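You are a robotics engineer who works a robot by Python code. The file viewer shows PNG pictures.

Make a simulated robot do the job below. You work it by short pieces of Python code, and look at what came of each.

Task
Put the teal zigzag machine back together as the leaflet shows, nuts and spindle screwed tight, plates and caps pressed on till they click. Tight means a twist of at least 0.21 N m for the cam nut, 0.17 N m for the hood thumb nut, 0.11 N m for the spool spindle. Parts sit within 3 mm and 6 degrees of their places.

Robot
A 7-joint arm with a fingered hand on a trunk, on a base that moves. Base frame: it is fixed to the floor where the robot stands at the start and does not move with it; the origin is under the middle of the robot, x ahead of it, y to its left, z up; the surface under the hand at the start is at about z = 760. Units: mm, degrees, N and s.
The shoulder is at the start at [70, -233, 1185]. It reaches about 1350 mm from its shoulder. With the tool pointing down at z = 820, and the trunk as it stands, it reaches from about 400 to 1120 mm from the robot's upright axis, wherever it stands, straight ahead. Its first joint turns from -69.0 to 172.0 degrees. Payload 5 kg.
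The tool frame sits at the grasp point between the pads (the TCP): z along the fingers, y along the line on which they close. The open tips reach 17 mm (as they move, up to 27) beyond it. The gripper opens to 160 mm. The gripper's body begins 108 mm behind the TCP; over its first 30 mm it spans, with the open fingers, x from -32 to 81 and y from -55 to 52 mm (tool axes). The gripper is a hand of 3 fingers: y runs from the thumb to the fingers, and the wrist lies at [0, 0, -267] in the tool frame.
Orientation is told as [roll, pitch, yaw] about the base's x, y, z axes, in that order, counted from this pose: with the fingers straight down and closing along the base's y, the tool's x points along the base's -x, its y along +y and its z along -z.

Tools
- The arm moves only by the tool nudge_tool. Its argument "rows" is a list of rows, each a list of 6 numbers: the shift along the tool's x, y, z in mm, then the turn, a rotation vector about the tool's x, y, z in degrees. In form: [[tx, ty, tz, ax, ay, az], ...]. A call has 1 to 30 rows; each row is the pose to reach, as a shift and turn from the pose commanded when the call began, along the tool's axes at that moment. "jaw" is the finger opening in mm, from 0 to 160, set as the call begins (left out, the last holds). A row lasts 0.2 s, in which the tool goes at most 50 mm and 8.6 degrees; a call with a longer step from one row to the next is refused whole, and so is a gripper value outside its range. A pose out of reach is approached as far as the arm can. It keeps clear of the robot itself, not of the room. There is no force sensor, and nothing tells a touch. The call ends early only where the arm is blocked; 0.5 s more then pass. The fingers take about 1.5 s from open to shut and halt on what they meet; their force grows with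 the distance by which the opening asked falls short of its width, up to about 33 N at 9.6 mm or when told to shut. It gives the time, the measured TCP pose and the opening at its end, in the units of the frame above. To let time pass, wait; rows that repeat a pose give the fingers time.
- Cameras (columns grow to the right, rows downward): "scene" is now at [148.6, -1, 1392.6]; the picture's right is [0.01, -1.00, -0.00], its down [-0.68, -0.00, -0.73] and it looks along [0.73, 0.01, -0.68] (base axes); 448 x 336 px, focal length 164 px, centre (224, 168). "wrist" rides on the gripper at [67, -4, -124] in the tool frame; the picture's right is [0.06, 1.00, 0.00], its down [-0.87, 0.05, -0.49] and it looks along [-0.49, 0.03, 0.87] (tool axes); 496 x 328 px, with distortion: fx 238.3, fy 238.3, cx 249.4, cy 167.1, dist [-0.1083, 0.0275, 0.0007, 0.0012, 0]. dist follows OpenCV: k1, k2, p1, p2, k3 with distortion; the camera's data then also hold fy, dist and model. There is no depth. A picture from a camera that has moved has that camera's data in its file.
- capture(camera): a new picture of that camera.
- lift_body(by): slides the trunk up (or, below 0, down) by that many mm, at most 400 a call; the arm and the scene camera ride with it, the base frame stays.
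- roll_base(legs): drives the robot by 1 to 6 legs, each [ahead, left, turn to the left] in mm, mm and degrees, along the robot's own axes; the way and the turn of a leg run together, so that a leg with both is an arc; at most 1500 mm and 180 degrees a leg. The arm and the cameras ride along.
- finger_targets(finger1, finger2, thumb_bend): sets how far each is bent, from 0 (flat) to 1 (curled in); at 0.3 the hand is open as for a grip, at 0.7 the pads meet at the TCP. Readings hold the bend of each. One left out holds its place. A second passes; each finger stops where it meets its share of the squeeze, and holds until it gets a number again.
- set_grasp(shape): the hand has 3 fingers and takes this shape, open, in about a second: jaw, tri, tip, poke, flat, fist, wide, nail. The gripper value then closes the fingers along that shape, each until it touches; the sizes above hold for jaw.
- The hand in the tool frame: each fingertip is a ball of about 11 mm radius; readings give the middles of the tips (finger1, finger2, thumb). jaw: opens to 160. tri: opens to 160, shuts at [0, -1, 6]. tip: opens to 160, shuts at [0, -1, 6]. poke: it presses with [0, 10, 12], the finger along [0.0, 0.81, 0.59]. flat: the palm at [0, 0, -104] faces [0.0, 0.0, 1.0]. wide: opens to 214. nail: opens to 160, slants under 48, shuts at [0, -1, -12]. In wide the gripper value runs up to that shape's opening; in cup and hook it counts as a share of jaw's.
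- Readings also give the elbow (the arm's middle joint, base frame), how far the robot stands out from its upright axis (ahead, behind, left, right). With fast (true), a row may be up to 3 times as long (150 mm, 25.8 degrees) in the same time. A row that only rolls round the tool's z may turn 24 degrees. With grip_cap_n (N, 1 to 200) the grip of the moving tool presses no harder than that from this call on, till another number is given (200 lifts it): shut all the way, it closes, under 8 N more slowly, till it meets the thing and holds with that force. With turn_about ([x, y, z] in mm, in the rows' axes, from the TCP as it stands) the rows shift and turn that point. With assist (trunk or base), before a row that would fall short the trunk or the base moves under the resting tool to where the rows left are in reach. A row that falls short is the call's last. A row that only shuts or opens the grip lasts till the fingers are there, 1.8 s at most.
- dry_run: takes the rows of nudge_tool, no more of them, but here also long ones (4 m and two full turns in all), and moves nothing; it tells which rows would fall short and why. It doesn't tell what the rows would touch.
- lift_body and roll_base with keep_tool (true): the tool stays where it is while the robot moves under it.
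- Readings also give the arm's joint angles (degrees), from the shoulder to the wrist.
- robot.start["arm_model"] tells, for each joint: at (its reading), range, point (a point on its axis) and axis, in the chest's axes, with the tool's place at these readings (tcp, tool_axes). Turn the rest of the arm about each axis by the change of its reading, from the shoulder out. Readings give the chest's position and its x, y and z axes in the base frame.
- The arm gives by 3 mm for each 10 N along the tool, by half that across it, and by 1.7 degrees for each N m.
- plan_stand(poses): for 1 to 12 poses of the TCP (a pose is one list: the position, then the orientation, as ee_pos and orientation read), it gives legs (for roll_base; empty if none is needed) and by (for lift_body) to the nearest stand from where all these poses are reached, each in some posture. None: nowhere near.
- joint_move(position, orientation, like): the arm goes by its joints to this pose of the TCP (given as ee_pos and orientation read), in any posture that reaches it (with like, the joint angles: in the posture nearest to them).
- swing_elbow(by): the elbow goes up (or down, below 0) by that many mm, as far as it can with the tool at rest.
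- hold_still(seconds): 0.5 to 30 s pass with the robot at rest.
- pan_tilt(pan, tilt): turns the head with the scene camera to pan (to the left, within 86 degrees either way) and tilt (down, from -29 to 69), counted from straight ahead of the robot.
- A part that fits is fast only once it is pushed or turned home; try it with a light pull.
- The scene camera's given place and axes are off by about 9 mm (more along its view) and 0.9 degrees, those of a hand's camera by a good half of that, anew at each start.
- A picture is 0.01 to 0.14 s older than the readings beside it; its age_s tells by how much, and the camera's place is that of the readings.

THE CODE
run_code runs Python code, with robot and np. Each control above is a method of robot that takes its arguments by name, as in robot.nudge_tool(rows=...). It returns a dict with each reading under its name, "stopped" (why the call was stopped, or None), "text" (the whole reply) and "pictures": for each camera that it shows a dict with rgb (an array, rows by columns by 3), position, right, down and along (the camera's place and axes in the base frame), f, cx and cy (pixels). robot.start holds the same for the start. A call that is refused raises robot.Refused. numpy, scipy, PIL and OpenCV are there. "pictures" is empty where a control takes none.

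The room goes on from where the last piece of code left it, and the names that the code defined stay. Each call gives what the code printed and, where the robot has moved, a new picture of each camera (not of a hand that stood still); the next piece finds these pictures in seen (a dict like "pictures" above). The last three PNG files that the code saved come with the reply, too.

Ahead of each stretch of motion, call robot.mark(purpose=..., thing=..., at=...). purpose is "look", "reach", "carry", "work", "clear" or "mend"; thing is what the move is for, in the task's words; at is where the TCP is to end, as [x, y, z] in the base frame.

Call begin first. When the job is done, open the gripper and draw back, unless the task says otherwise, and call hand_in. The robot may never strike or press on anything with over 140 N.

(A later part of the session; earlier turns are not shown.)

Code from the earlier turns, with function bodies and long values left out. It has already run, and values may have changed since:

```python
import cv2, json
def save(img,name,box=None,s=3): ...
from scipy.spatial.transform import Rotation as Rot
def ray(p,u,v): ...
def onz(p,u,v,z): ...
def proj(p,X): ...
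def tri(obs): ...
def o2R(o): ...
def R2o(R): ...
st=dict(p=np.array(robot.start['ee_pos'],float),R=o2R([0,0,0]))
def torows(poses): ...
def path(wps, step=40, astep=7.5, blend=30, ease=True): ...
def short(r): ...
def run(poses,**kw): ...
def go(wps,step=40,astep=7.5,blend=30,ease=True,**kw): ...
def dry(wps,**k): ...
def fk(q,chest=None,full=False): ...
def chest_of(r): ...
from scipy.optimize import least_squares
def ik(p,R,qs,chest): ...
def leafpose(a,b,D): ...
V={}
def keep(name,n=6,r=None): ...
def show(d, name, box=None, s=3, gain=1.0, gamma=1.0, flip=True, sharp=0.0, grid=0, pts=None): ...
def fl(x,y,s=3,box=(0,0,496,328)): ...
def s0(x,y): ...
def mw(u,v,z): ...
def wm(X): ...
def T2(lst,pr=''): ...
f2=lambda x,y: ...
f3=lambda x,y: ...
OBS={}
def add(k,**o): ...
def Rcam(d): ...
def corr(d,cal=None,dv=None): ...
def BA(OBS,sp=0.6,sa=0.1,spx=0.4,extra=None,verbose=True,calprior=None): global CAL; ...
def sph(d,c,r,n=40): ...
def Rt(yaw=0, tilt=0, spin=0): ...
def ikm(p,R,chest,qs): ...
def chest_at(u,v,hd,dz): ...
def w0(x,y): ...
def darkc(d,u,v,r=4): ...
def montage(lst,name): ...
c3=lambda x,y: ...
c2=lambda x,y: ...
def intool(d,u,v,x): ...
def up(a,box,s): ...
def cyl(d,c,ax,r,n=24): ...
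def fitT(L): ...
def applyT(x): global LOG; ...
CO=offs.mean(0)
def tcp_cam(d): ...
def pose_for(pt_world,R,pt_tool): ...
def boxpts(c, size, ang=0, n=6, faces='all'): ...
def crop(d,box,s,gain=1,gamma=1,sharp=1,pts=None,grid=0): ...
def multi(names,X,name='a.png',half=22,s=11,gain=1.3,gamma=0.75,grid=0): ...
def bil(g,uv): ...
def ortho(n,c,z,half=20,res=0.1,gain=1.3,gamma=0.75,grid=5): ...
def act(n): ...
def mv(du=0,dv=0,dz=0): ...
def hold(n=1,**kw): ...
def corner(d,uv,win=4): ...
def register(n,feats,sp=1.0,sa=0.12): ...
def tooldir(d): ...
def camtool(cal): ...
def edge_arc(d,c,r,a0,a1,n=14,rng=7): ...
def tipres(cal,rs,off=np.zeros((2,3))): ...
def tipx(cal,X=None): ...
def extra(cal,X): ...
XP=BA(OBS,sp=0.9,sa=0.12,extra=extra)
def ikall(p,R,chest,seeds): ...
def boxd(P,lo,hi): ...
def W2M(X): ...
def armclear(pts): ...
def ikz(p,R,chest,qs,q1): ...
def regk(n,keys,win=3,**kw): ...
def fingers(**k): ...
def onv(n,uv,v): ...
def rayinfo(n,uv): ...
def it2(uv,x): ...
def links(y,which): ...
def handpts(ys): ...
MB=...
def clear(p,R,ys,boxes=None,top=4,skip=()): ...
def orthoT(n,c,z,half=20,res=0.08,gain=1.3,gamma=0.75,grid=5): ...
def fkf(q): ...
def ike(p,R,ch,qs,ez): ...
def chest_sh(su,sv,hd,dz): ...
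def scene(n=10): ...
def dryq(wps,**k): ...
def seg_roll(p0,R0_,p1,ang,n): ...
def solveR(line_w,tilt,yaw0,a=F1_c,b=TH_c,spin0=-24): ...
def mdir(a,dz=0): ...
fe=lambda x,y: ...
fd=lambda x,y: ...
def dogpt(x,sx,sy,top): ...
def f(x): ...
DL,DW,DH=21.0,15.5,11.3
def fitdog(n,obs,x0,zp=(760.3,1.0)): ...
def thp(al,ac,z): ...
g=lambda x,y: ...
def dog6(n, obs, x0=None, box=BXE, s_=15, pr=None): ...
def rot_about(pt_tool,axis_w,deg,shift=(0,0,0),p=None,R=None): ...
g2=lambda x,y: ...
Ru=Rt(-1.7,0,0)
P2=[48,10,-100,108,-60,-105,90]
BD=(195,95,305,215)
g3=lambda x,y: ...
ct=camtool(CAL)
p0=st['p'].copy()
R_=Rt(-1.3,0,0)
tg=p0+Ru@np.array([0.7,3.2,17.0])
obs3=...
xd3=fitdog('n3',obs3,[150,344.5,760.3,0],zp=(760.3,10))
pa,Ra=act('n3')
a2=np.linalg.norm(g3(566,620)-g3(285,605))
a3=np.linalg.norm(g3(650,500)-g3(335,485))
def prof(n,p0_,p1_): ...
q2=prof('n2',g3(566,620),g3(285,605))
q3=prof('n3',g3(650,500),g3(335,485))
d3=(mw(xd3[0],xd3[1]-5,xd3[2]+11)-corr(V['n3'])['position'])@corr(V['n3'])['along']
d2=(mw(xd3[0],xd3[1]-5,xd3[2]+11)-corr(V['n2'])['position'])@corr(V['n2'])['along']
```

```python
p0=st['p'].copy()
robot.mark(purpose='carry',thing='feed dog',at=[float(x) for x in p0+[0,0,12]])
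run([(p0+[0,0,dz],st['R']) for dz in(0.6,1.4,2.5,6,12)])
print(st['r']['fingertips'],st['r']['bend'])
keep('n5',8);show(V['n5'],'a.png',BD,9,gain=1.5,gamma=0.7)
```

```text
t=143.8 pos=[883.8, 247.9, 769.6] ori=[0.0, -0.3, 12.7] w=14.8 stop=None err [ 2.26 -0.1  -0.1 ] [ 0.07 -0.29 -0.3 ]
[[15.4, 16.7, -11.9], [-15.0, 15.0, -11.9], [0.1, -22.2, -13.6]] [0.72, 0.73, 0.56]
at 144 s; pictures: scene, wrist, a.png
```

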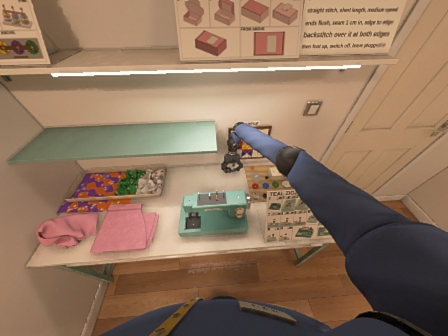

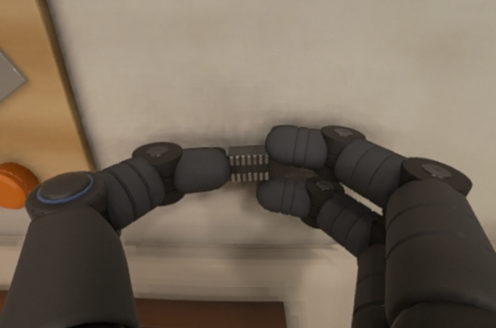

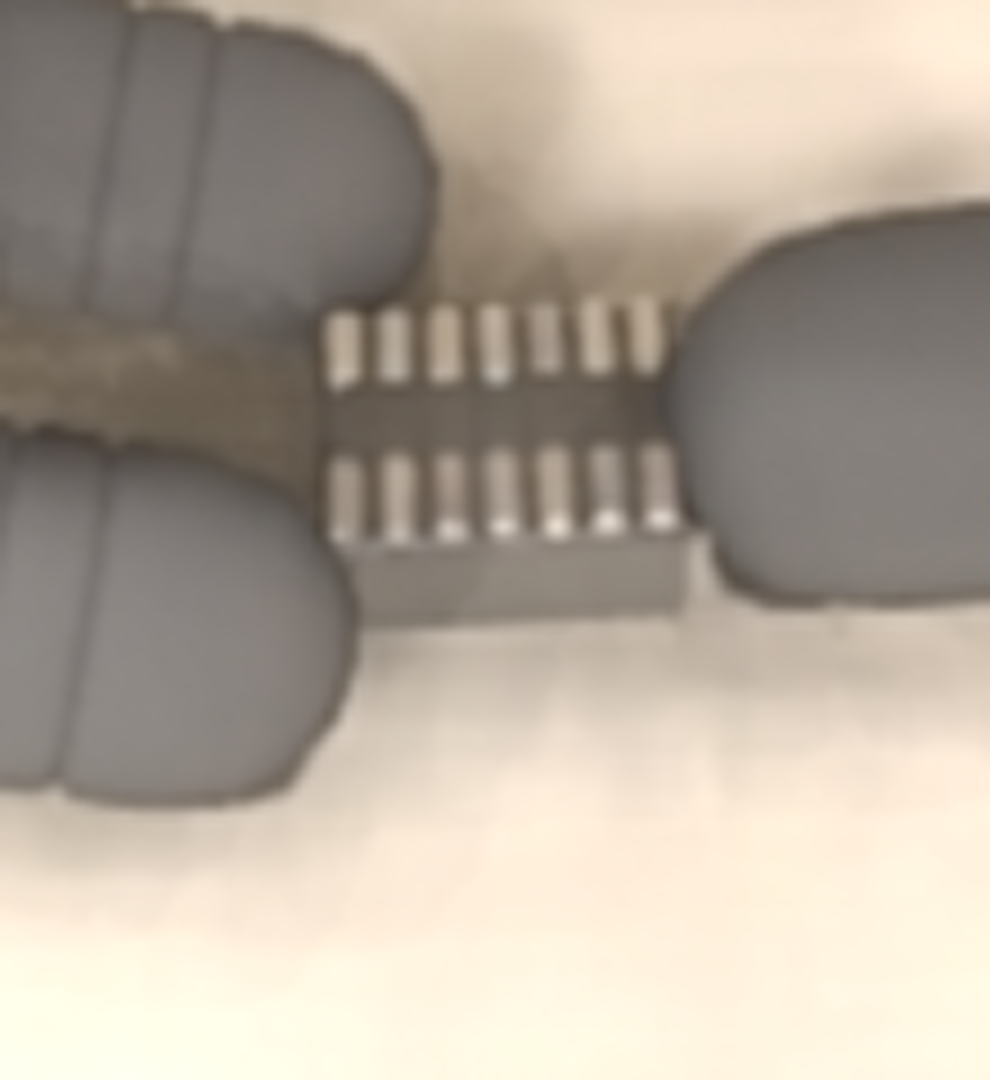

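```python
pA=mw(153,215,790)
robot.mark(purpose='carry',thing='feed dog',at=[float(x) for x in pose_for(mw(-110,-98,821.9),Rt(-20,0,0),(0,0,-1.5))[0]])
go([(pA,st['R'])],step=22)
print(st['r']['fingertips'],st['r']['bend'])
keep('n6',8);show(V['n6'],'a.png',BD,9,gain=1.5,gamma=0.7)
```

```text
t=145.6 pos=[759.2, 211.1, 788.9] ori=[-0.1, -0.4, 12.8] w=12.0 stop=None err [ 0.63 -2.07 -1.1 ] [-0.01 -0.41 -0.2 ]
[[15.5, 17.0, -10.8], [-14.8, 12.7, -12.0], [0.2, -21.4, -12.6]] [0.72, 0.73, 0.56]
at 146 s; pictures: scene, wrist, a.png
```

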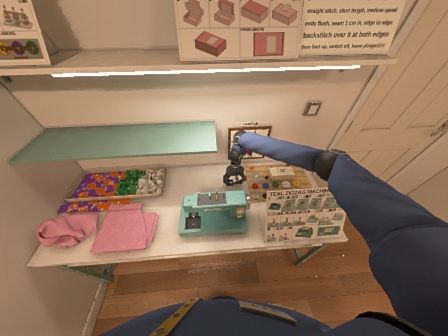

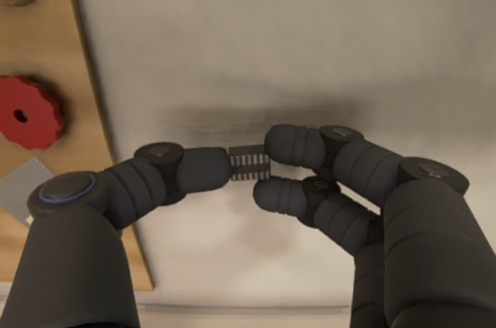

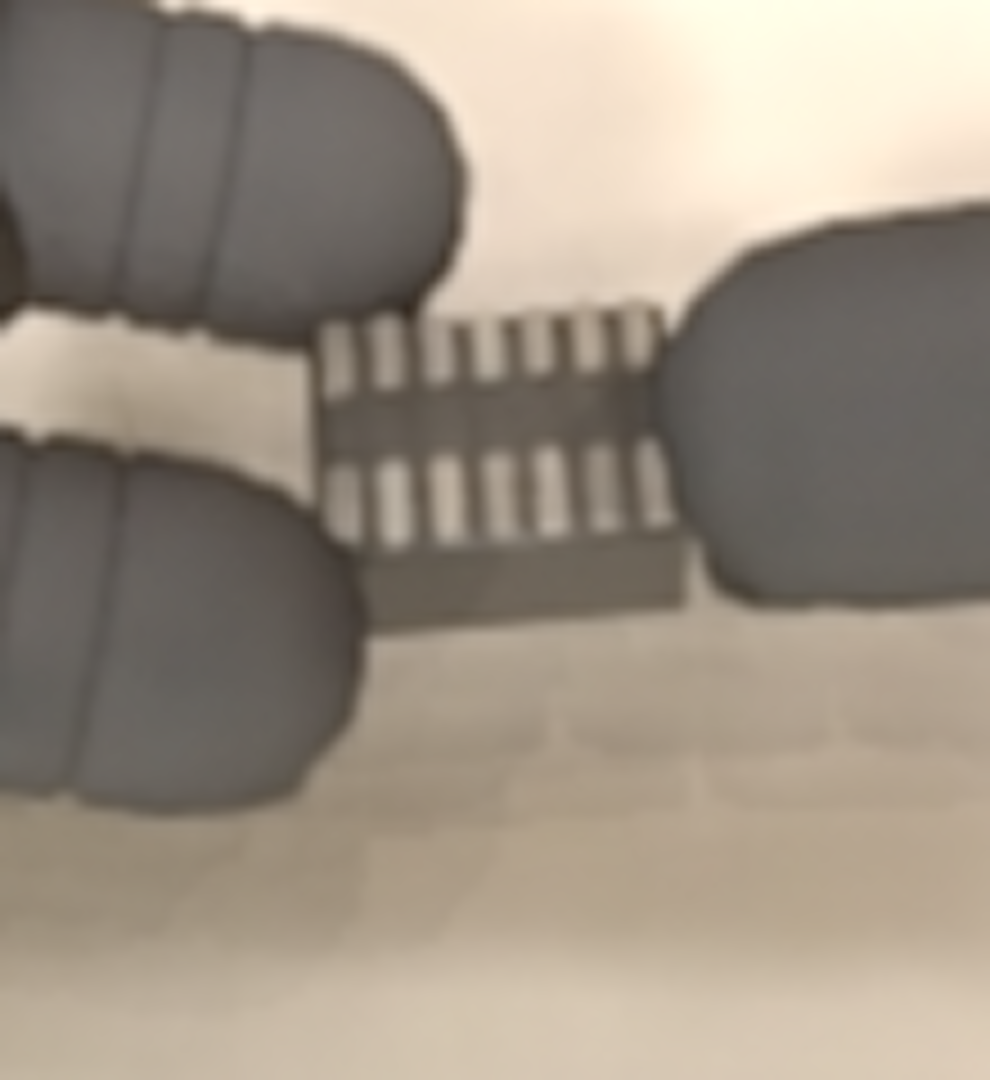

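```python
Rs_=Rt(-26,0,0)
DT=np.array([1.5,0,-1.5])
ps_,_=pose_for(mw(-110,-98,821.9),Rs_,DT)
wps=[(mw(158,150,1015),Rt(-2,0,0)),(mw(158,-105,1020),Rt(-6,0,0)),(mw(-20,-118,930),Rt(-18,0,0)),(ps_+mv(0,-6,50),Rs_),(ps_+[0,0,14],Rs_)]
print(dryq(wps,blend=60))
def nailpts(yf,yt):
    P_=[];r_=[];nm=[]
    for w_,(x,s_,y) in enumerate(((15,1,yf),(-15,1,yf),(0,-1,yt))):
        y=abs(y);L=np.array([[x,s_*y,-12.3],[x,s_*(y+25.5),-20],[x,s_*(72-(26-y)*0.7),-55],[x,s_*34,-110]]);rr=(12,13,15) if w_==2 else (10.2,11.5,13)
        for i in range(3):
            for t in np.linspace(0,1,7): P_.append(L[i]*(1-t)+L[i+1]*t);r_.append(rr[i]);nm.append(('f1','f2','th')[w_]+str(i))
    a,b,c=handpts((20,20,-20));return np.vstack([P_,a[63:]]),np.r_[r_,b[63:]],np.r_[nm,c[63:]]
def clearN(p,R,yf=20,yt=22,boxes=None,top=3,skip=()):
    P_,r_,nm=nailpts(yf,yt);m=W2M(p+P_@R.T);out=[]
    for k,(lo,hi) in (boxes or MB).items():
        if k in skip: continue
        d=boxd(m,lo,hi)-r_;i=d.argmin();out.append((round(float(d[i]),1),k,str(nm[i])))
    return sorted(out)[:top]
MB2=dict(MB);MB2.update(stud1=((-54,-2,950),(-46,6,1023)),stud2=((68,0,950),(76,8,1023)),post=((-5,-4,950),(9,10,1002)),sp=((138,-2,950),(150,10,985)),wheel=((192,-50,860),(225,50,960)),leaf=((283,-170,760),(720,35,1020)))
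ps=path(wps,blend=60);print(len(ps))
for p,R in ps: print(wm(p).round(),clearN(p,R,boxes=MB2,top=2))
```

```text
ok
22
[153. 209. 811.] [(51.2, 'table', 'th0'), (79.5, 'wheel', 'cam')]
[154. 198. 849.] [(68.6, 'wheel', 'cam'), (69.7, 'arm', 'cam')]
[155. 187. 887.] [(69.4, 'wheel', 'cam'), (72.1, 'arm', 'cam')]
[156. 176. 925.] [(88.6, 'wheel', 'cam'), (92.2, 'arm', 'cam')]
[157. 165. 963.] [(95.2, 'arm', 'f10'), (95.2, 'col', 'f10')]
[158. 148. 993.] [(89.4, 'arm', 'f10'), (89.4, 'col', 'f10')]
[ 158.  122. 1011.] [(79.9, 'arm', 'f10'), (79.9, 'col', 'f10')]
[ 158.   86. 1016.] [(63.8, 'stud2', 'f11'), (65.5, 'sp', 'f10')]
[ 158.   46. 1017.] [(34.5, 'stud2', 'f11'), (39.5, 'sp', 'f10')]
[ 158.    7. 1018.] [(26.7, 'stud2', 'f11'), (35.2, 'sp', 'f10')]
[ 158.  -33. 1019.] [(31.1, 'stud2', 'f21'), (37.8, 'sp', 'f20')]
[ 155.  -69. 1018.] [(51.0, 'stud2', 'f21'), (57.6, 'sp', 'f20')]
[ 141.  -94. 1011.] [(59.2, 'col', 'f20'), (66.1, 'arm', 'f20')]
[ 116. -107.  999.] [(52.0, 'col', 'f20'), (62.5, 'arm', 'f20')]
[  81. -111.  981.] [(52.4, 'arm', 'f20'), (53.1, 'col', 'th0')]
[  46. -113.  964.] [(42.0, 'arm', 'f21'), (56.8, 'col', 'th1')]
[  11. -115.  946.] [(35.9, 'arm', 'f21'), (56.2, 'head', 'f21')]
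[ -23. -115.  926.] [(30.2, 'arm', 'f21'), (42.5, 'head', 'f21')]
[ -56. -112.  906.] [(26.6, 'arm', 'f21'), (30.8, 'head', 'f22')]
[ -89. -106.  884.] [(23.8, 'head', 'f22'), (33.6, 'arm', 'f20')]
[-109. -100.  856.] [(24.8, 'head', 'f22'), (31.5, 'arm', 'palm')]
[-109.  -97.  834.] [(12.8, 'bedF', 'th0'), (15.6, 'bedL', 'f10')]
at 146 s; pictures: scene, wrist
```

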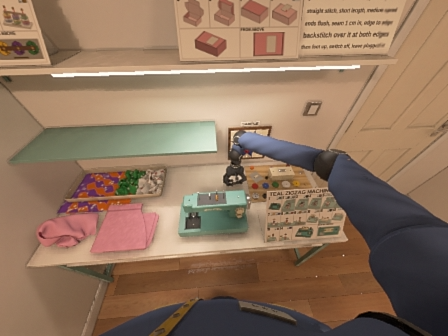

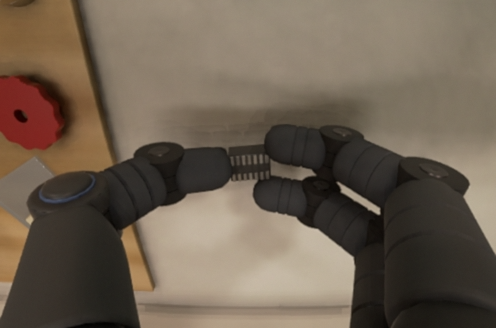

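```python
go(wps,blend=60)
print(st['r']['fingertips'],st['r']['bend'],st['r']['joint angles'])
keep('n7',8);show(V['n7'],'a.png',BD,9,gain=1.5,gamma=0.7);show(V['n7'],'b.png',None,2.5,gain=1.3,gamma=0.8)
```

```text
t=150.5 pos=[393.3, 390.2, 834.6] ori=[-0.1, 0.0, -11.7] w=12.2 stop=None err [ 1.52 -0.21  0.2 ] [-0.1   0.02  0.  ]
[[15.5, 17.0, -10.8], [-14.8, 12.7, -12.0], [0.2, -21.4, -12.6]] [0.72, 0.73, 0.56] [80.5, -1.2, -116.9, 104.7, -66.6, -15.9, 126.8]
at 151 s; pictures: scene, wrist, a.png, b.png
```

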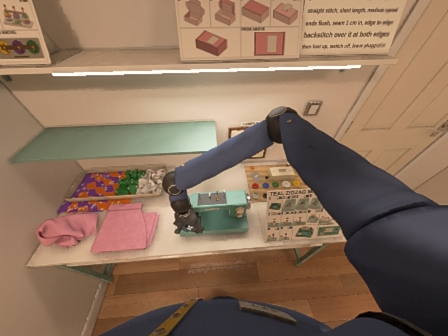

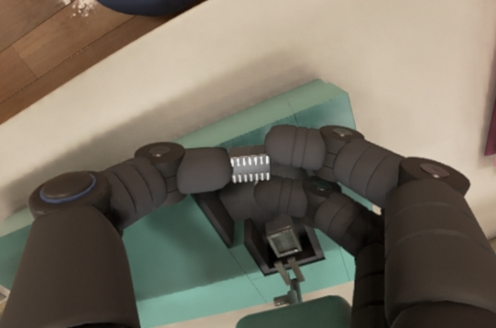

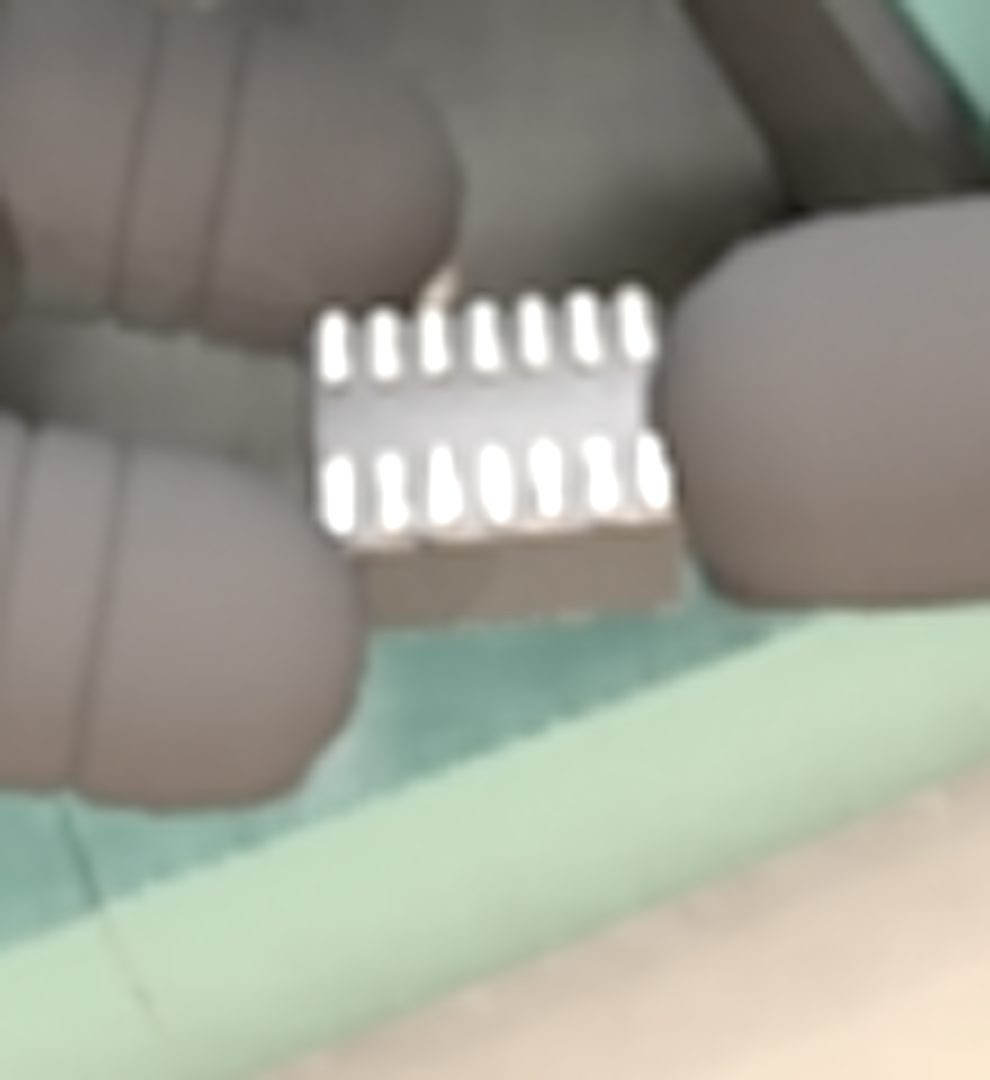

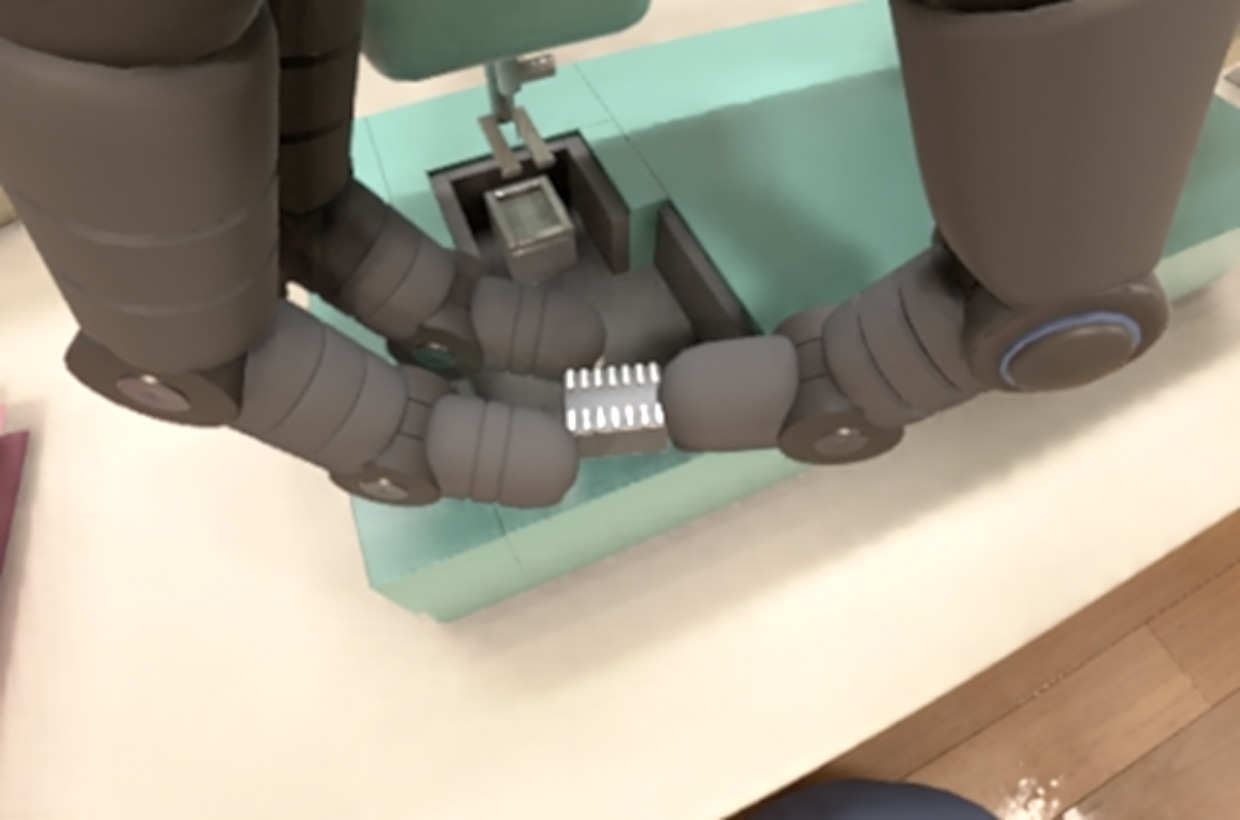

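```python
print({k:wm(v).round(1) for k,v in XP.items()})
def overlay(n,file,box=None,s=2.5,gain=1.3,gamma=0.8,extra=()):
    c=corr(V[n]);P_=[XP[k] for k in XP]+list(extra)
    P_=[p for p in P_ if (p-c['position'])@c['along']>0.55*np.linalg.norm(p-c['position'])]
    show(V[n],file,box,s,gain=gain,gamma=gamma,pts=[proj(c,p)[0] for p in P_])
edge=[mw(u,-105.5+ (u+174)*0.0105,821.9) for u in np.arange(-174,0,4.)]
overlay('n7','a.png',(190,60,370,310),5,extra=edge)
```

```text
{'wFL': array([-140.5,  -91.1,  821.8]), 'wFR': array([-56.2, -90.3, 822. ]), 'wBL': array([-141. ,  -21.2,  821.9]), 'wBR': array([-56.9, -20. , 821.9]), 'nBL': array([-127.3,   25.1,  821.9]), 'nBR': array([-71.2,  26.4, 821.9]), 'lFLb': array([-120.9,  -19.3,  792.2]), 'lFRb': array([-76.6, -18.8, 791.9]), 'lFLt': array([-120.4,  -20.7,  819. ]), 'lFRt': array([-78.1, -16.3, 815.5]), 'lBL': array([-120.6,   19.3,  819.8]), 'lBR': array([-77.8,  20.8, 819.2]), 'iFL': array([-135.7,  -87.1,  820.1]), 'sFL': array([-109.9,  -16. ,  813.4]), 'sFR': array([-87.1, -13.9, 811.6]), 'sBR': array([-86.9,  19.4, 811.9]), 'sFLb': array([-109.9,  -13.1,  795.5]), 'sFRb': array([-87.1, -13. , 795.8]), 'fL': array([-107.6,   -8.2,  837.2]), 'fR': array([-90.9,  -7.6, 837. ]), 'pin': array([-98.7, -54.7, 799. ]), 'bedFL': array([-172.2, -106.8,  821.8]), 'bedFR': array([ 195.6, -103.6,  821.8]), 'gFL': array([-61.4, -30.6, 955.2]), 'gFR': array([ 84.1, -30. , 955.4]), 'gBL': array([-62.2,  35.9, 955.5]), 'gBR': array([ 84. ,  37.2, 955.6]), 'capb': array([-102.4,    1.6,  956.2]), 'Lb': array([-50. ,   1.9, 956.5]), 'Cb': array([  1.8,   3.1, 955.5]), 'Ct': array([   1.7,    3.4, 1001.1]), 'Rb': array([ 72.1,   3.7, 956.1]), 'bFL': array([253.5,  80.2, 765. ]), 'bBL': array([253.1, 389. , 765.1]), 'red': array([295.9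, 192.6, 781.2]), 'blue': array([367.8, 192.7, 781.3]), 'green': array([435. , 196.1, 781.3]), 'gear': array([507.7, 192.7, 782.8]), 'hook': array([283.1, 114.5, 777.6]), 'lf1': array([488.7, -74.4, 922.2]), 'lf2': array([ 488.4, -120.1,  848.1]), 'lf3': array([ 555.1, -118.9,  846. ]), 'lf4': array([ 421.1, -119.9,  846.6]), 'hoodL': array([462.3, 279.6, 821.2]), 'nut1': array([421.1, 136.7, 779. ]), 'brass': array([578. , 143. , 778.3]), 'purple': array([453.1, 353.2, 780. ]), 'bFR': array([684.7,  79.6, 765. ]), 'peg': array([645.3, 192.4, 775.1]), 'hBL': array([445.8, 316.8, 821.9]), 'hFL': array([445.4, 242. , 819.3]), 'cvF': array([312. , 226.7, 771.6]), 'cvL': array([272.1, 299.3, 770.2]), 'cvB': array([331.1, 334. , 766.3]), 'cvR': array([372.1, 259.5, 768.9]), 'npBL': array([494.6, 139.2, 778.1]), 'npBR': array([551.1, 139.9, 778.5]), 'bob': array([616.9, 103.2, 773.8]), 'nut2': array([391.7, 262.4, 778.3]), 'orange': array([306.5, 365.9, 776. ]), 'spool': array([567.3, 345.7, 821.1]), 'washer': array([654. , 299.4, 768.5]), 'bBR': array([683.7, 390.9, 765. ]), 'qBR': array([404.5, 420.4, 811.9]), 'qBL': array([131. , 423.1, 809.2]), 'hdlFL': array([501.3, 272.3, 831.3]), 'hoodL2': array([433.6, 277.5, 822.2]), 'hBL2': array([417. , 314.2, 821.5]), 'hBR2': array([571.2, 315.4, 821.3])}
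at 151 s; pictures: a.png
```

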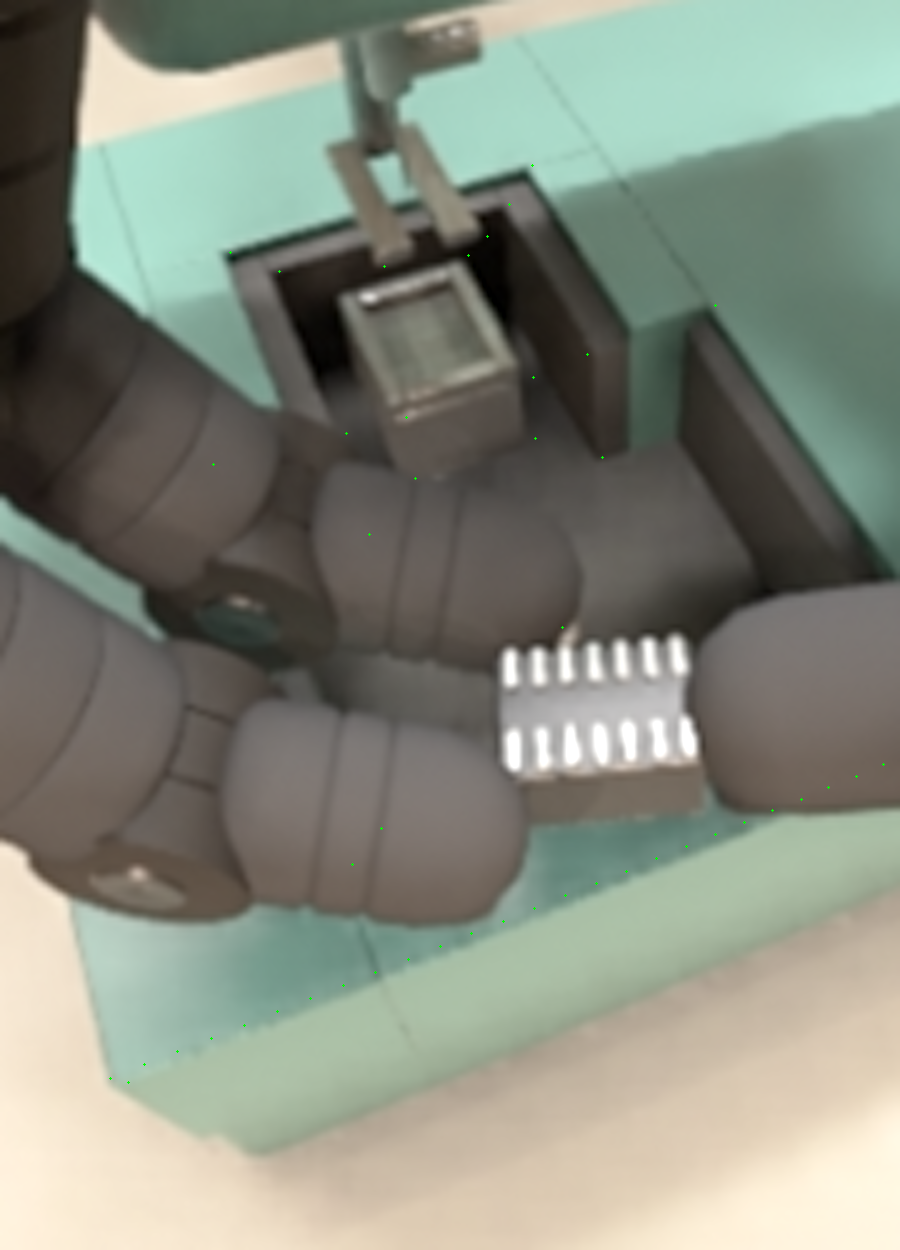

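```python
BO=(190,60,370,310);g4=lambda x,y:np.array(fl(x,y,5,BO))
register('n7',[(XP['nBL'],g4(224,254)),(XP['nBR'],g4(529,168)),(XP['wBR'],g4(709,307)),(XP['lFRb'],g4(600,460)),(XP['bedFL'],g4(112,1083)),(XP['lBL'],g4(272,272)),(XP['lBR'],g4(507,208))])
print(type(OBS), list(OBS.items())[:2] if isinstance(OBS,dict) else OBS[:2])
BS=(250,205,330,290);show(V['n7'],'a.png',BS,13,gain=1.6,gamma=0.7,sharp=0.7)
print(list(V))
```

```text
n7 dv [ 0.02 -1.52 -0.13 -0.04 -0.09  0.23] res [-0.2  0.1  0.4  0.2 -0.1 -0.1  0.8  0.  -0.6 -0.2 -0.3 -0.1  0.5  0.3]
<class 'dict'> [('wFL', {'m1': (362.66666666666663, 112.66666666666666), 'm2': (316.3333333333333, 128.55555555555554), 'm3': (304.4375, 117.4375), 'm0': (470.6666666666667, 15.666666666666686)}), ('wFR', {'m1': (298.33333333333337, 109.33333333333334), 'm2': (230.66666666666669, 124.77777777777777), 'm3': (175.0, 111.66666666666666), 'm0': (420.0, 18.333333333333314)})]
['W0', 'm0', 'LA', 'LB', 'm1', 'm2', 'm3', 'b1', 'b2', 'b3', 'b4', 'b5', 'b6', 'b7', 'b8', 'b9', 'b10', 'b11', 'b12', 'c0', 'c1', 'c2', 'c3', 'c4', 'c5', 'c6', 'd1', 'd2', 'd3', 'd4', 'd5', 'd6', 'd7', 'd8', 'd9', 'd10', 'd11', 'e1', 'e2', 'e3', 'e4', 'e5', 'e6', 'e7', 'e8', 'e9', 'e10', 'n1', 'n2', 'n3', 'n4', 'n5', 'n6', 'n7']
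at 151 s; pictures: a.png
```

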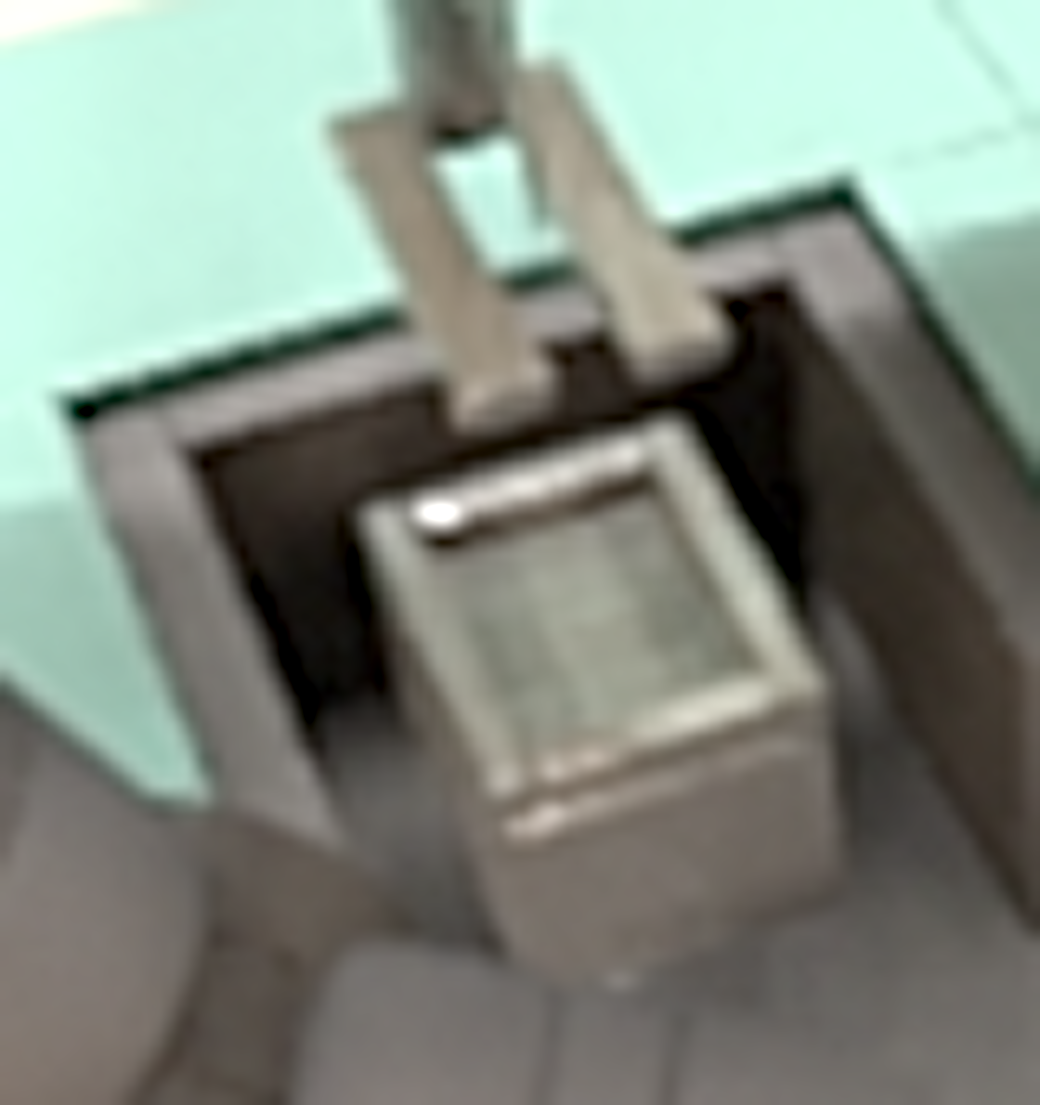

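```python
g5=lambda x,y:np.array(fl(x,y,13,BS))
c=corr(V['n7'])
for z in (812,814,816,818):
    print(z,[wm(onz(c,*g5(*p),z)).round(1)[:2] if True else 0 for p in((355,505),(682,410),(828,690),(490,800))])
for z in (792,795): print('bottom',z,[wm(onz(c,*g5(*p),z)).round(1)[:2] for p in((842,885),(530,985))])
for z in (835,837): print('foot',z,[wm(onz(c,*g5(*p),z)).round(1)[:2] for p in((452,432),(735,345),(450,398),(730,315),(325,122),(562,60))])
print({k:OBS[k] for k in('sFL','sFR','sBR','fL','fR')})
for k,p in(('sFL',(490,800)),('sFR',(828,690)),('sBR',(682,410)),('fL',(450,402)),('fR',(730,320))):
    o=[(corr(V[n]),uv) for n,uv in OBS[k].items() if n in V]+[(c,g5(*p))]
    s=least_squares(lambda x:np.ravel([proj(cc,x)[0]-np.array(uv) for cc,uv in o]),XP[k]);print(k,wm(s.x),s.fun.round(1))
obs=[((1,-1,0),g3(682,603)),((1,-1,1),g3(676,512)),((1,1,1),g3(655,288)),((-1,1,1),g3(312,312))]
x0=np.r_[1.5,0.5,-7.2,Rot.from_matrix(np.array([[0,-1,0],[-1,0,0],[0,0,-1.]])).as_rotvec(degrees=True)]
def dogT(n,obs,zc=-7.5):
    def P(x,s):
        a=np.radians(x[2]);L=np.array([-np.sin(a),-np.cos(a),0]);W=np.array([-np.cos(a),np.sin(a),0]);return np.array([x[0],x[1],x[3]])+s[0]*DL/2*L+s[1]*DW/2*W+[0,0,-(s[2]-0.5)*DH]
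    s=least_squares(lambda x:np.r_[np.ravel([proj(ct,P(x,s))[0]-uv for s,uv in obs])/0.4,(x[3]-zc)/0.7],[0,0,0,zc]);print(s.x,s.fun.round(1));return s.x
xt=dogT('n7',obs)
```

```text
812 [array([-110.9,   18.9]), array([-87.1,  19.2]), array([-87.4, -10.6]), array([-110.6,  -11.3])]
814 [array([-111.2,   16.5]), array([-87.7,  16.8]), array([-88. , -12.6]), array([-110.9,  -13.3])]
816 [array([-111.5,   14.1]), array([-88.4,  14.5]), array([-88.7, -14.6]), array([-111.2,  -15.3])]
818 [array([-111.8,   11.8]), array([-89. ,  12.1]), array([-89.3, -16.6]), array([-111.5,  -17.2])]
bottom 792 [array([-87. ,  -9.3]), array([-110.2,   -9.5])]
bottom 795 [array([-87.9, -11.9]), array([-110.7,  -12.1])]
foot 835 [array([-107.4,   -4.7]), array([-89.5,  -4. ]), array([-106.6,   -1.8]), array([-88.8,  -1.2]), array([-106.2,   27.7]), array([-90.2,  27.8])]
foot 837 [array([-107.8,   -7.2]), array([-90.2,  -6.4]), array([-107.1,   -4.3]), array([-89.5,  -3.7]), array([-106.6,   24.7]), array([-90.9,  24.8])]
{'sFL': {'m2': (275.8888888888889, 185.33333333333334), 'm3': (251.3125, 184.0625)}, 'sFR': {'m2': (256.1111111111111, 185.0), 'm3': (225.6875, 182.9375)}, 'sBR': {'m2': (254.66666666666669, 207.66666666666666), 'm3': (225.6875, 205.8125)}, 'fL': {'m2': (275.6666666666667, 203.66666666666666), 'm3': (247.1875, 210.9375)}, 'fR': {'m2': (260.55555555555554, 203.44444444444446), 'm3': (227.1875, 210.1875)}}
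sFL [-110.42  -13.72  812.5 ] [ 0.5  1.4  0.1  0.9 -1.  -1.5]
sFR [-87.27 -12.42 811.64] [ 0.5  1.3 -0.1  1.  -0.9 -1.7]
sBR [-86.96  19.57 811.69] [-0.1 -0.   0.1  0.1 -0.1 -0. ]
fL [-107.58   -8.38  838.64] [-0.1  0.6  0.2  1.3 -0.6 -1.4]
fR [-90.87  -8.73 839.28] [-0.2  0.3  0.   1.5 -0.3 -1.5]
[ 0.14  0.74  7.47 -7.4 ] [ 2.7  1.1 -2.7 -0.9 -0.2 -0.3  0.5  0.2  0.1]
at 151 s; pictures: none, as the robot has not moved
```

```python
def actv(n):
    d=V[n];p,R=tcp_cam(d);dv=d.get('dv',np.zeros(6))
    Q=Rot.from_rotvec(dv[3:],degrees=True).as_matrix();R2=Q@R
    return d['position']+dv[:3]-R2@CO,R2
pa,Ra=actv('n7');DT=np.array([0.14,0.74,-1.7]);cur=pa+Ra@DT;print(wm(cur),wm(act('n7')[0]+act('n7')[1]@DT))
dl=mw(-110,-98.2,821.6)-cur;print(dl)
p0=st['p'].copy()
run([(p0+dl*np.array([a,a,b]),st['R']) for a,b in((0.7,0.35),(1,0.72),(1,0.92),(1,1))])
keep('n8',8);show(V['n8'],'a.png',BD,9,gain=1.2,gamma=0.8);overlay('n8','b.png',(190,60,370,310),5,extra=edge)
```

```text
[-108.24  -95.62  836.06] [-108.61  -95.59  836.07]
[ -2.93   1.07 -14.46]
t=152.3 pos=[389.2, 391.5, 820.3] ori=[0.0, 0.0, -11.7] w=13.6 stop=None err [0.35 0.02 0.36] [ 0.  0. -0.]
at 152 s; pictures: scene, wrist, a.png, b.png
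```

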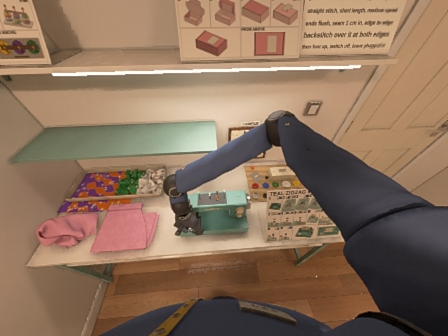

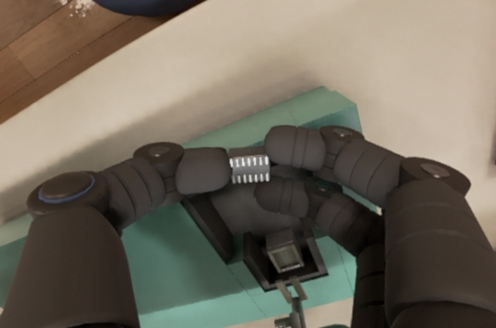

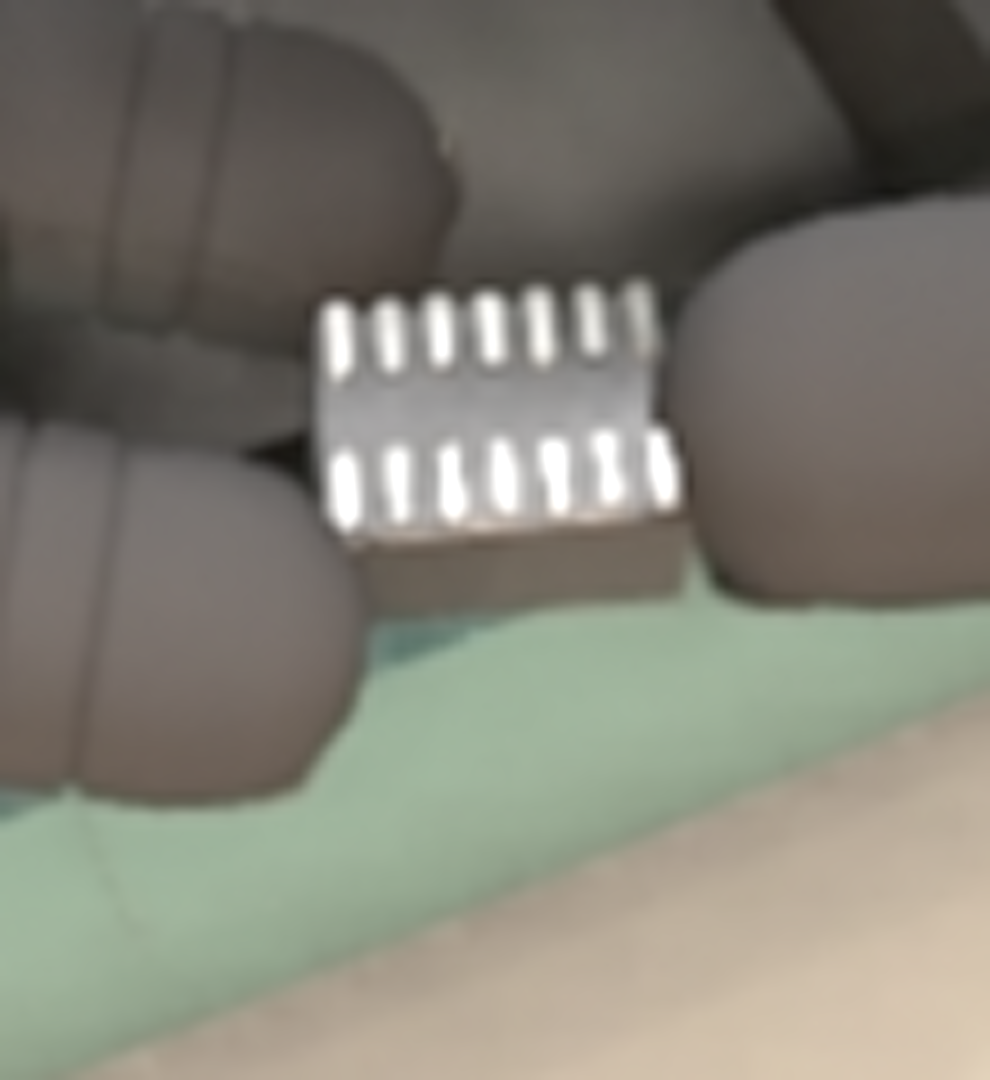

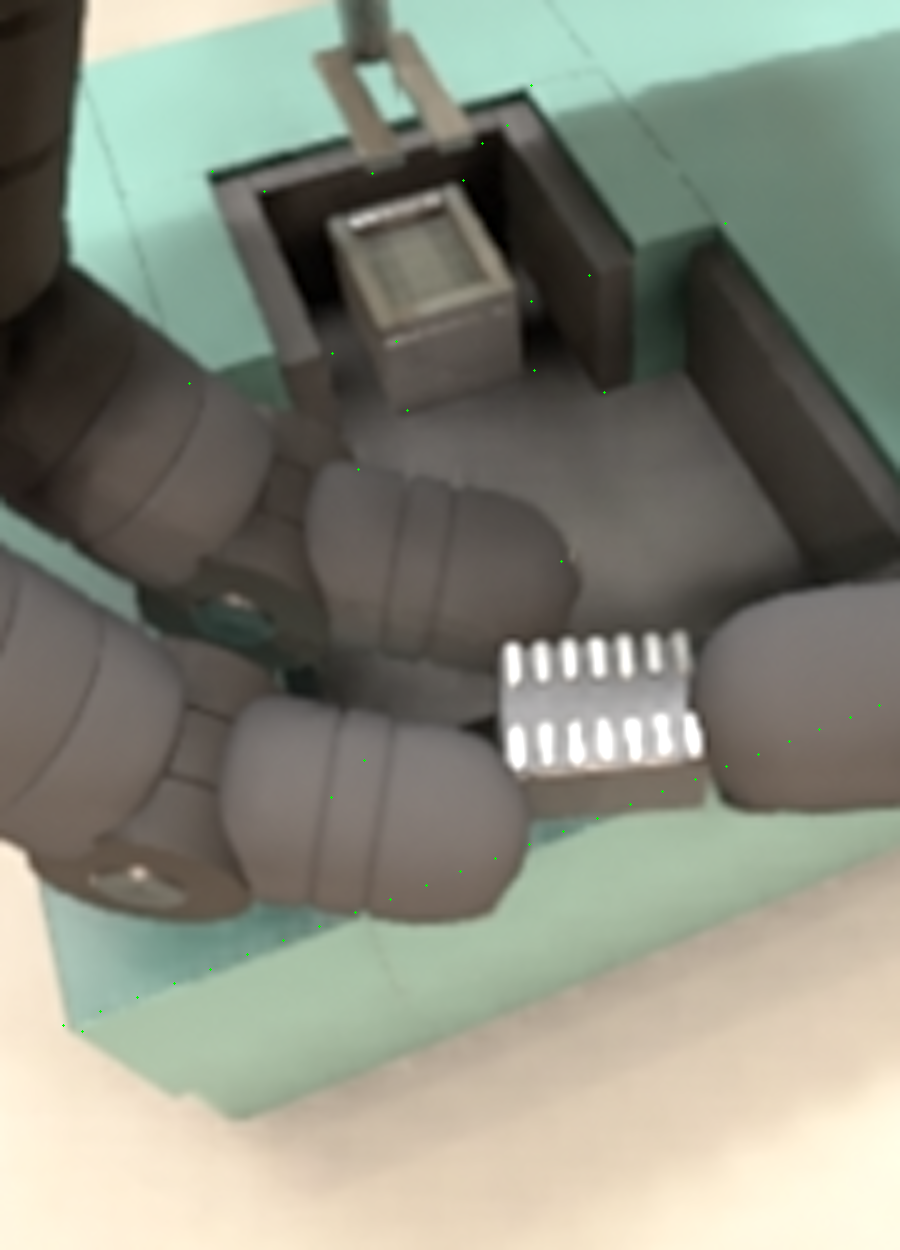

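```python
register('n8',[(XP['nBL'],g4(207,175)),(XP['nBR'],g4(528,89)),(XP['wBR'],g4(719,225)),(XP['lFRb'],g4(603,392)),(XP['bedFL'],g4(70,1030)),(XP['lBL'],g4(257,193)),(XP['lBR'],g4(503,129))])
c=corr(V['n8'])
print([wm(onz(c,*g3(*p),821.9)).round(1) for p in((686,597),(380,622),(505,612),(383,668),(35,808))])
xt=dogT('n8',[((1,-1,0),g3(686,597)),((1,-1,1),g3(683,505)),((1,1,1),g3(658,282)),((-1,1,1),g3(318,300))],zc=-8.3)
pa,Ra=actv('n8');print(wm(pa+Ra@np.array([xt[0],xt[1],xt[3]+DH/2])))
TH_c=np.array([0,-17.0,4.8]);F1_c=np.array([15,16.0,6.0]);PINCH=(TH_c*0.478+F1_c*0.522)
def pinchR(yaw,tilt,dz=1.0):
    # hand orientation whose finger1->thumb line is square to the lean direction 'yaw' and rises by dz toward the thumb
    def f(x):
        R=Rt(x[0],tilt,x[1]);d=R@(TH_c-F1_c);return [d@mv(-np.sin(np.radians(yaw)),np.cos(np.radians(yaw)),0),d[2]-dz]
    s=least_squares(f,[yaw,-24]);return Rt(s.x[0],tilt,s.x[1]),s.x
ch=chest_of(st['r'])
for tilt in (50,54,58,62):
    Rg,x=pinchR(71.5,tilt);Ri,xi=pinchR(0.6,tilt)
    pg,_=pose_for(mw(-110,-97.3,829),Rg,PINCH);pi_,_=pose_for(mw(-99,2.7,831.2),Ri,PINCH)
    print(tilt,x,clear(pg,Rg,(16,91,-17),top=4),clear(pi_,Ri,(16,100,-17),top=8))
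```

```text
n8 dv [-0.27 -1.16  0.05 -0.02 -0.12  0.11] res [-0.1  0.3  0.4  0.3  0.  -0.1  0.9 -0.4 -0.4 -0.2 -0.4 -0.   0.1  0.3]
[array([-101.2, -108.5,  821.9]), array([-119.2, -102.8,  821.9]), array([-111.9, -105.2,  821.9]), array([-120.2, -105.7,  821.9]), array([-142.4, -106.2,  821.9])]
[-0.06  0.48  7.   -8.1 ] [ 2.6  1.2 -2.1 -0.9 -1.2  0.2  0.8 -0.3  0.3]
[-109.14  -97.46  822.25]
50 [ 72.65 -23.97] [(0.3, 'ledF', 'th0'), (0.6, 'bedF', 'f10'), (14.2, 'bedR', 'th1'), (14.6, 'ledR', 'th1')] [(-3.5, 'head', 'f22'), (-0.9, 'foot', 'th0'), (0.9, 'ledNR', 'th0'), (1.7, 'bedNR', 'th0'), (2.1, 'ledNL', 'f10'), (4.2, 'bedNL', 'f10'), (5.8, 'needle', 'th0'), (7.9, 'socket', 'th0')]
54 [ 72.7  -23.87] [(0.3, 'ledF', 'th0'), (0.6, 'bedF', 'f10'), (11.7, 'bedR', 'th1'), (12.4, 'ledR', 'th1')] [(-0.9, 'foot', 'th0'), (-0.1, 'head', 'f22'), (0.9, 'ledNR', 'th0'), (1.7, 'bedNR', 'th0'), (2.1, 'ledNL', 'f10'), (4.2, 'bedNL', 'f10'), (5.8, 'needle', 'th0'), (7.9, 'socket', 'th0')]
58 [ 72.75 -23.77] [(0.2, 'ledF', 'th0'), (0.6, 'bedF', 'f10'), (9.1, 'bedR', 'th1'), (10.0, 'ledR', 'th1')] [(-0.9, 'foot', 'th0'), (0.8, 'ledNR', 'th0'), (1.6, 'bedNR', 'th0'), (2.1, 'ledNL', 'f10'), (3.3, 'head', 'f22'), (4.2, 'bedNL', 'f10'), (5.8, 'needle', 'th0'), (7.9, 'socket', 'th0')]
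62 [ 72.81 -23.66] [(0.2, 'ledF', 'th0'), (0.6, 'bedF', 'f10'), (6.2, 'bedR', 'th1'), (7.5, 'ledR', 'th1')] [(-0.9, 'foot', 'th0'), (0.8, 'ledNR', 'th0'), (1.5, 'bedNR', 'th0'), (2.1, 'ledNL', 'f10'), (4.1, 'bedNL', 'f10'), (5.8, 'needle', 'th0'), (6.3, 'head', 'f22'), (7.6, 'bedR', 'th1')]
at 152 s; pictures: none, as the robot has not moved
```

```python
TILT=60
Rg,_=pinchR(72,TILT);Ri,_=pinchR(0.6,TILT)
DS=mw(-109,-97.8,821.9)
pg,_=pose_for(DS+[0,0,7],Rg,PINCH);pi_,_=pose_for(mw(-99,2.7,831.2),Ri,PINCH)
up=(st['p']+[0,0,40],st['R'])
pre=(pg+mv(8,-3,24),Rg)
w1=[up,pre,(pg,Rg)]
print(dryq(w1))
mid=[pose_for(mw(-109,-97,846),Rg,PINCH),pose_for(mw(-103,-70,846),pinchR(36,TILT)[0],PINCH),pose_for(mw(-99,-40,838),Ri,PINCH),pose_for(mw(-99,-25,831.5),Ri,PINCH),(pi_,Ri)]
print(robot.dry_run(rows=torows(w1+mid))['text'])
for p,R in [(pg,Rg)]+mid:
    print([(ike(p,R,ch,[st['r']['joint angles'],P2,[64,29,-130,117,22,-28,-10]],ez)[0].round().astype(int).tolist(),round(ike(p,R,ch,[st['r']['joint angles'],P2,[64,29,-130,117,22,-28,-10]],ez)[1])) for ez in(1150,1250,1350)])
print(st['r']['elbow'])
```

```text
ok
every row is in reach
fingertips at the last pose, as now bent (base frame): [[473.0, 417.0, 840.0], [490.0, 407.0, 863.0], [483.0, 377.0, 839.0]]
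[([47, 37, -102, 114, -2, -17, -21], 0), ([66, 29, -129, 114, 18, -18, -11], 0), ([77, 18, -147, 113, 32, -21, -2], 7)]
[([46, 37, -100, 115, -4, -18, -20], 0), ([65, 31, -126, 115, 15, -19, -11], 0), ([78, 18, -147, 115, 32, -22, -2], 4)]
[([54, 23, -128, 117, 54, -52, -25], 0), ([68, 11, -147, 117, 65, -59, -12], 3), ([78, -15, -147, 116, -84, -94, 151], 20)]
[([56, 8, -114, 110, -44, -103, 88], 0), ([69, 1, -136, 112, 9, -101, 58], 0), ([74, -6, -147, 111, 35, -102, 46], 18)]
[([56, 8, -113, 108, -49, -102, 92], 0), ([69, 1, -136, 110, 9, -99, 58], 0), ([73, -5, -147, 110, 35, -100, 45], 19)]
[([55, 7, -110, 106, -59, -100, 99], 0), ([68, 3, -133, 108, 6, -97, 58], 0), ([74, -5, -147, 108, 40, -98, 40], 19)]
[581.1, 56.7, 1358.7]
at 152 s; pictures: scene, wrist
```

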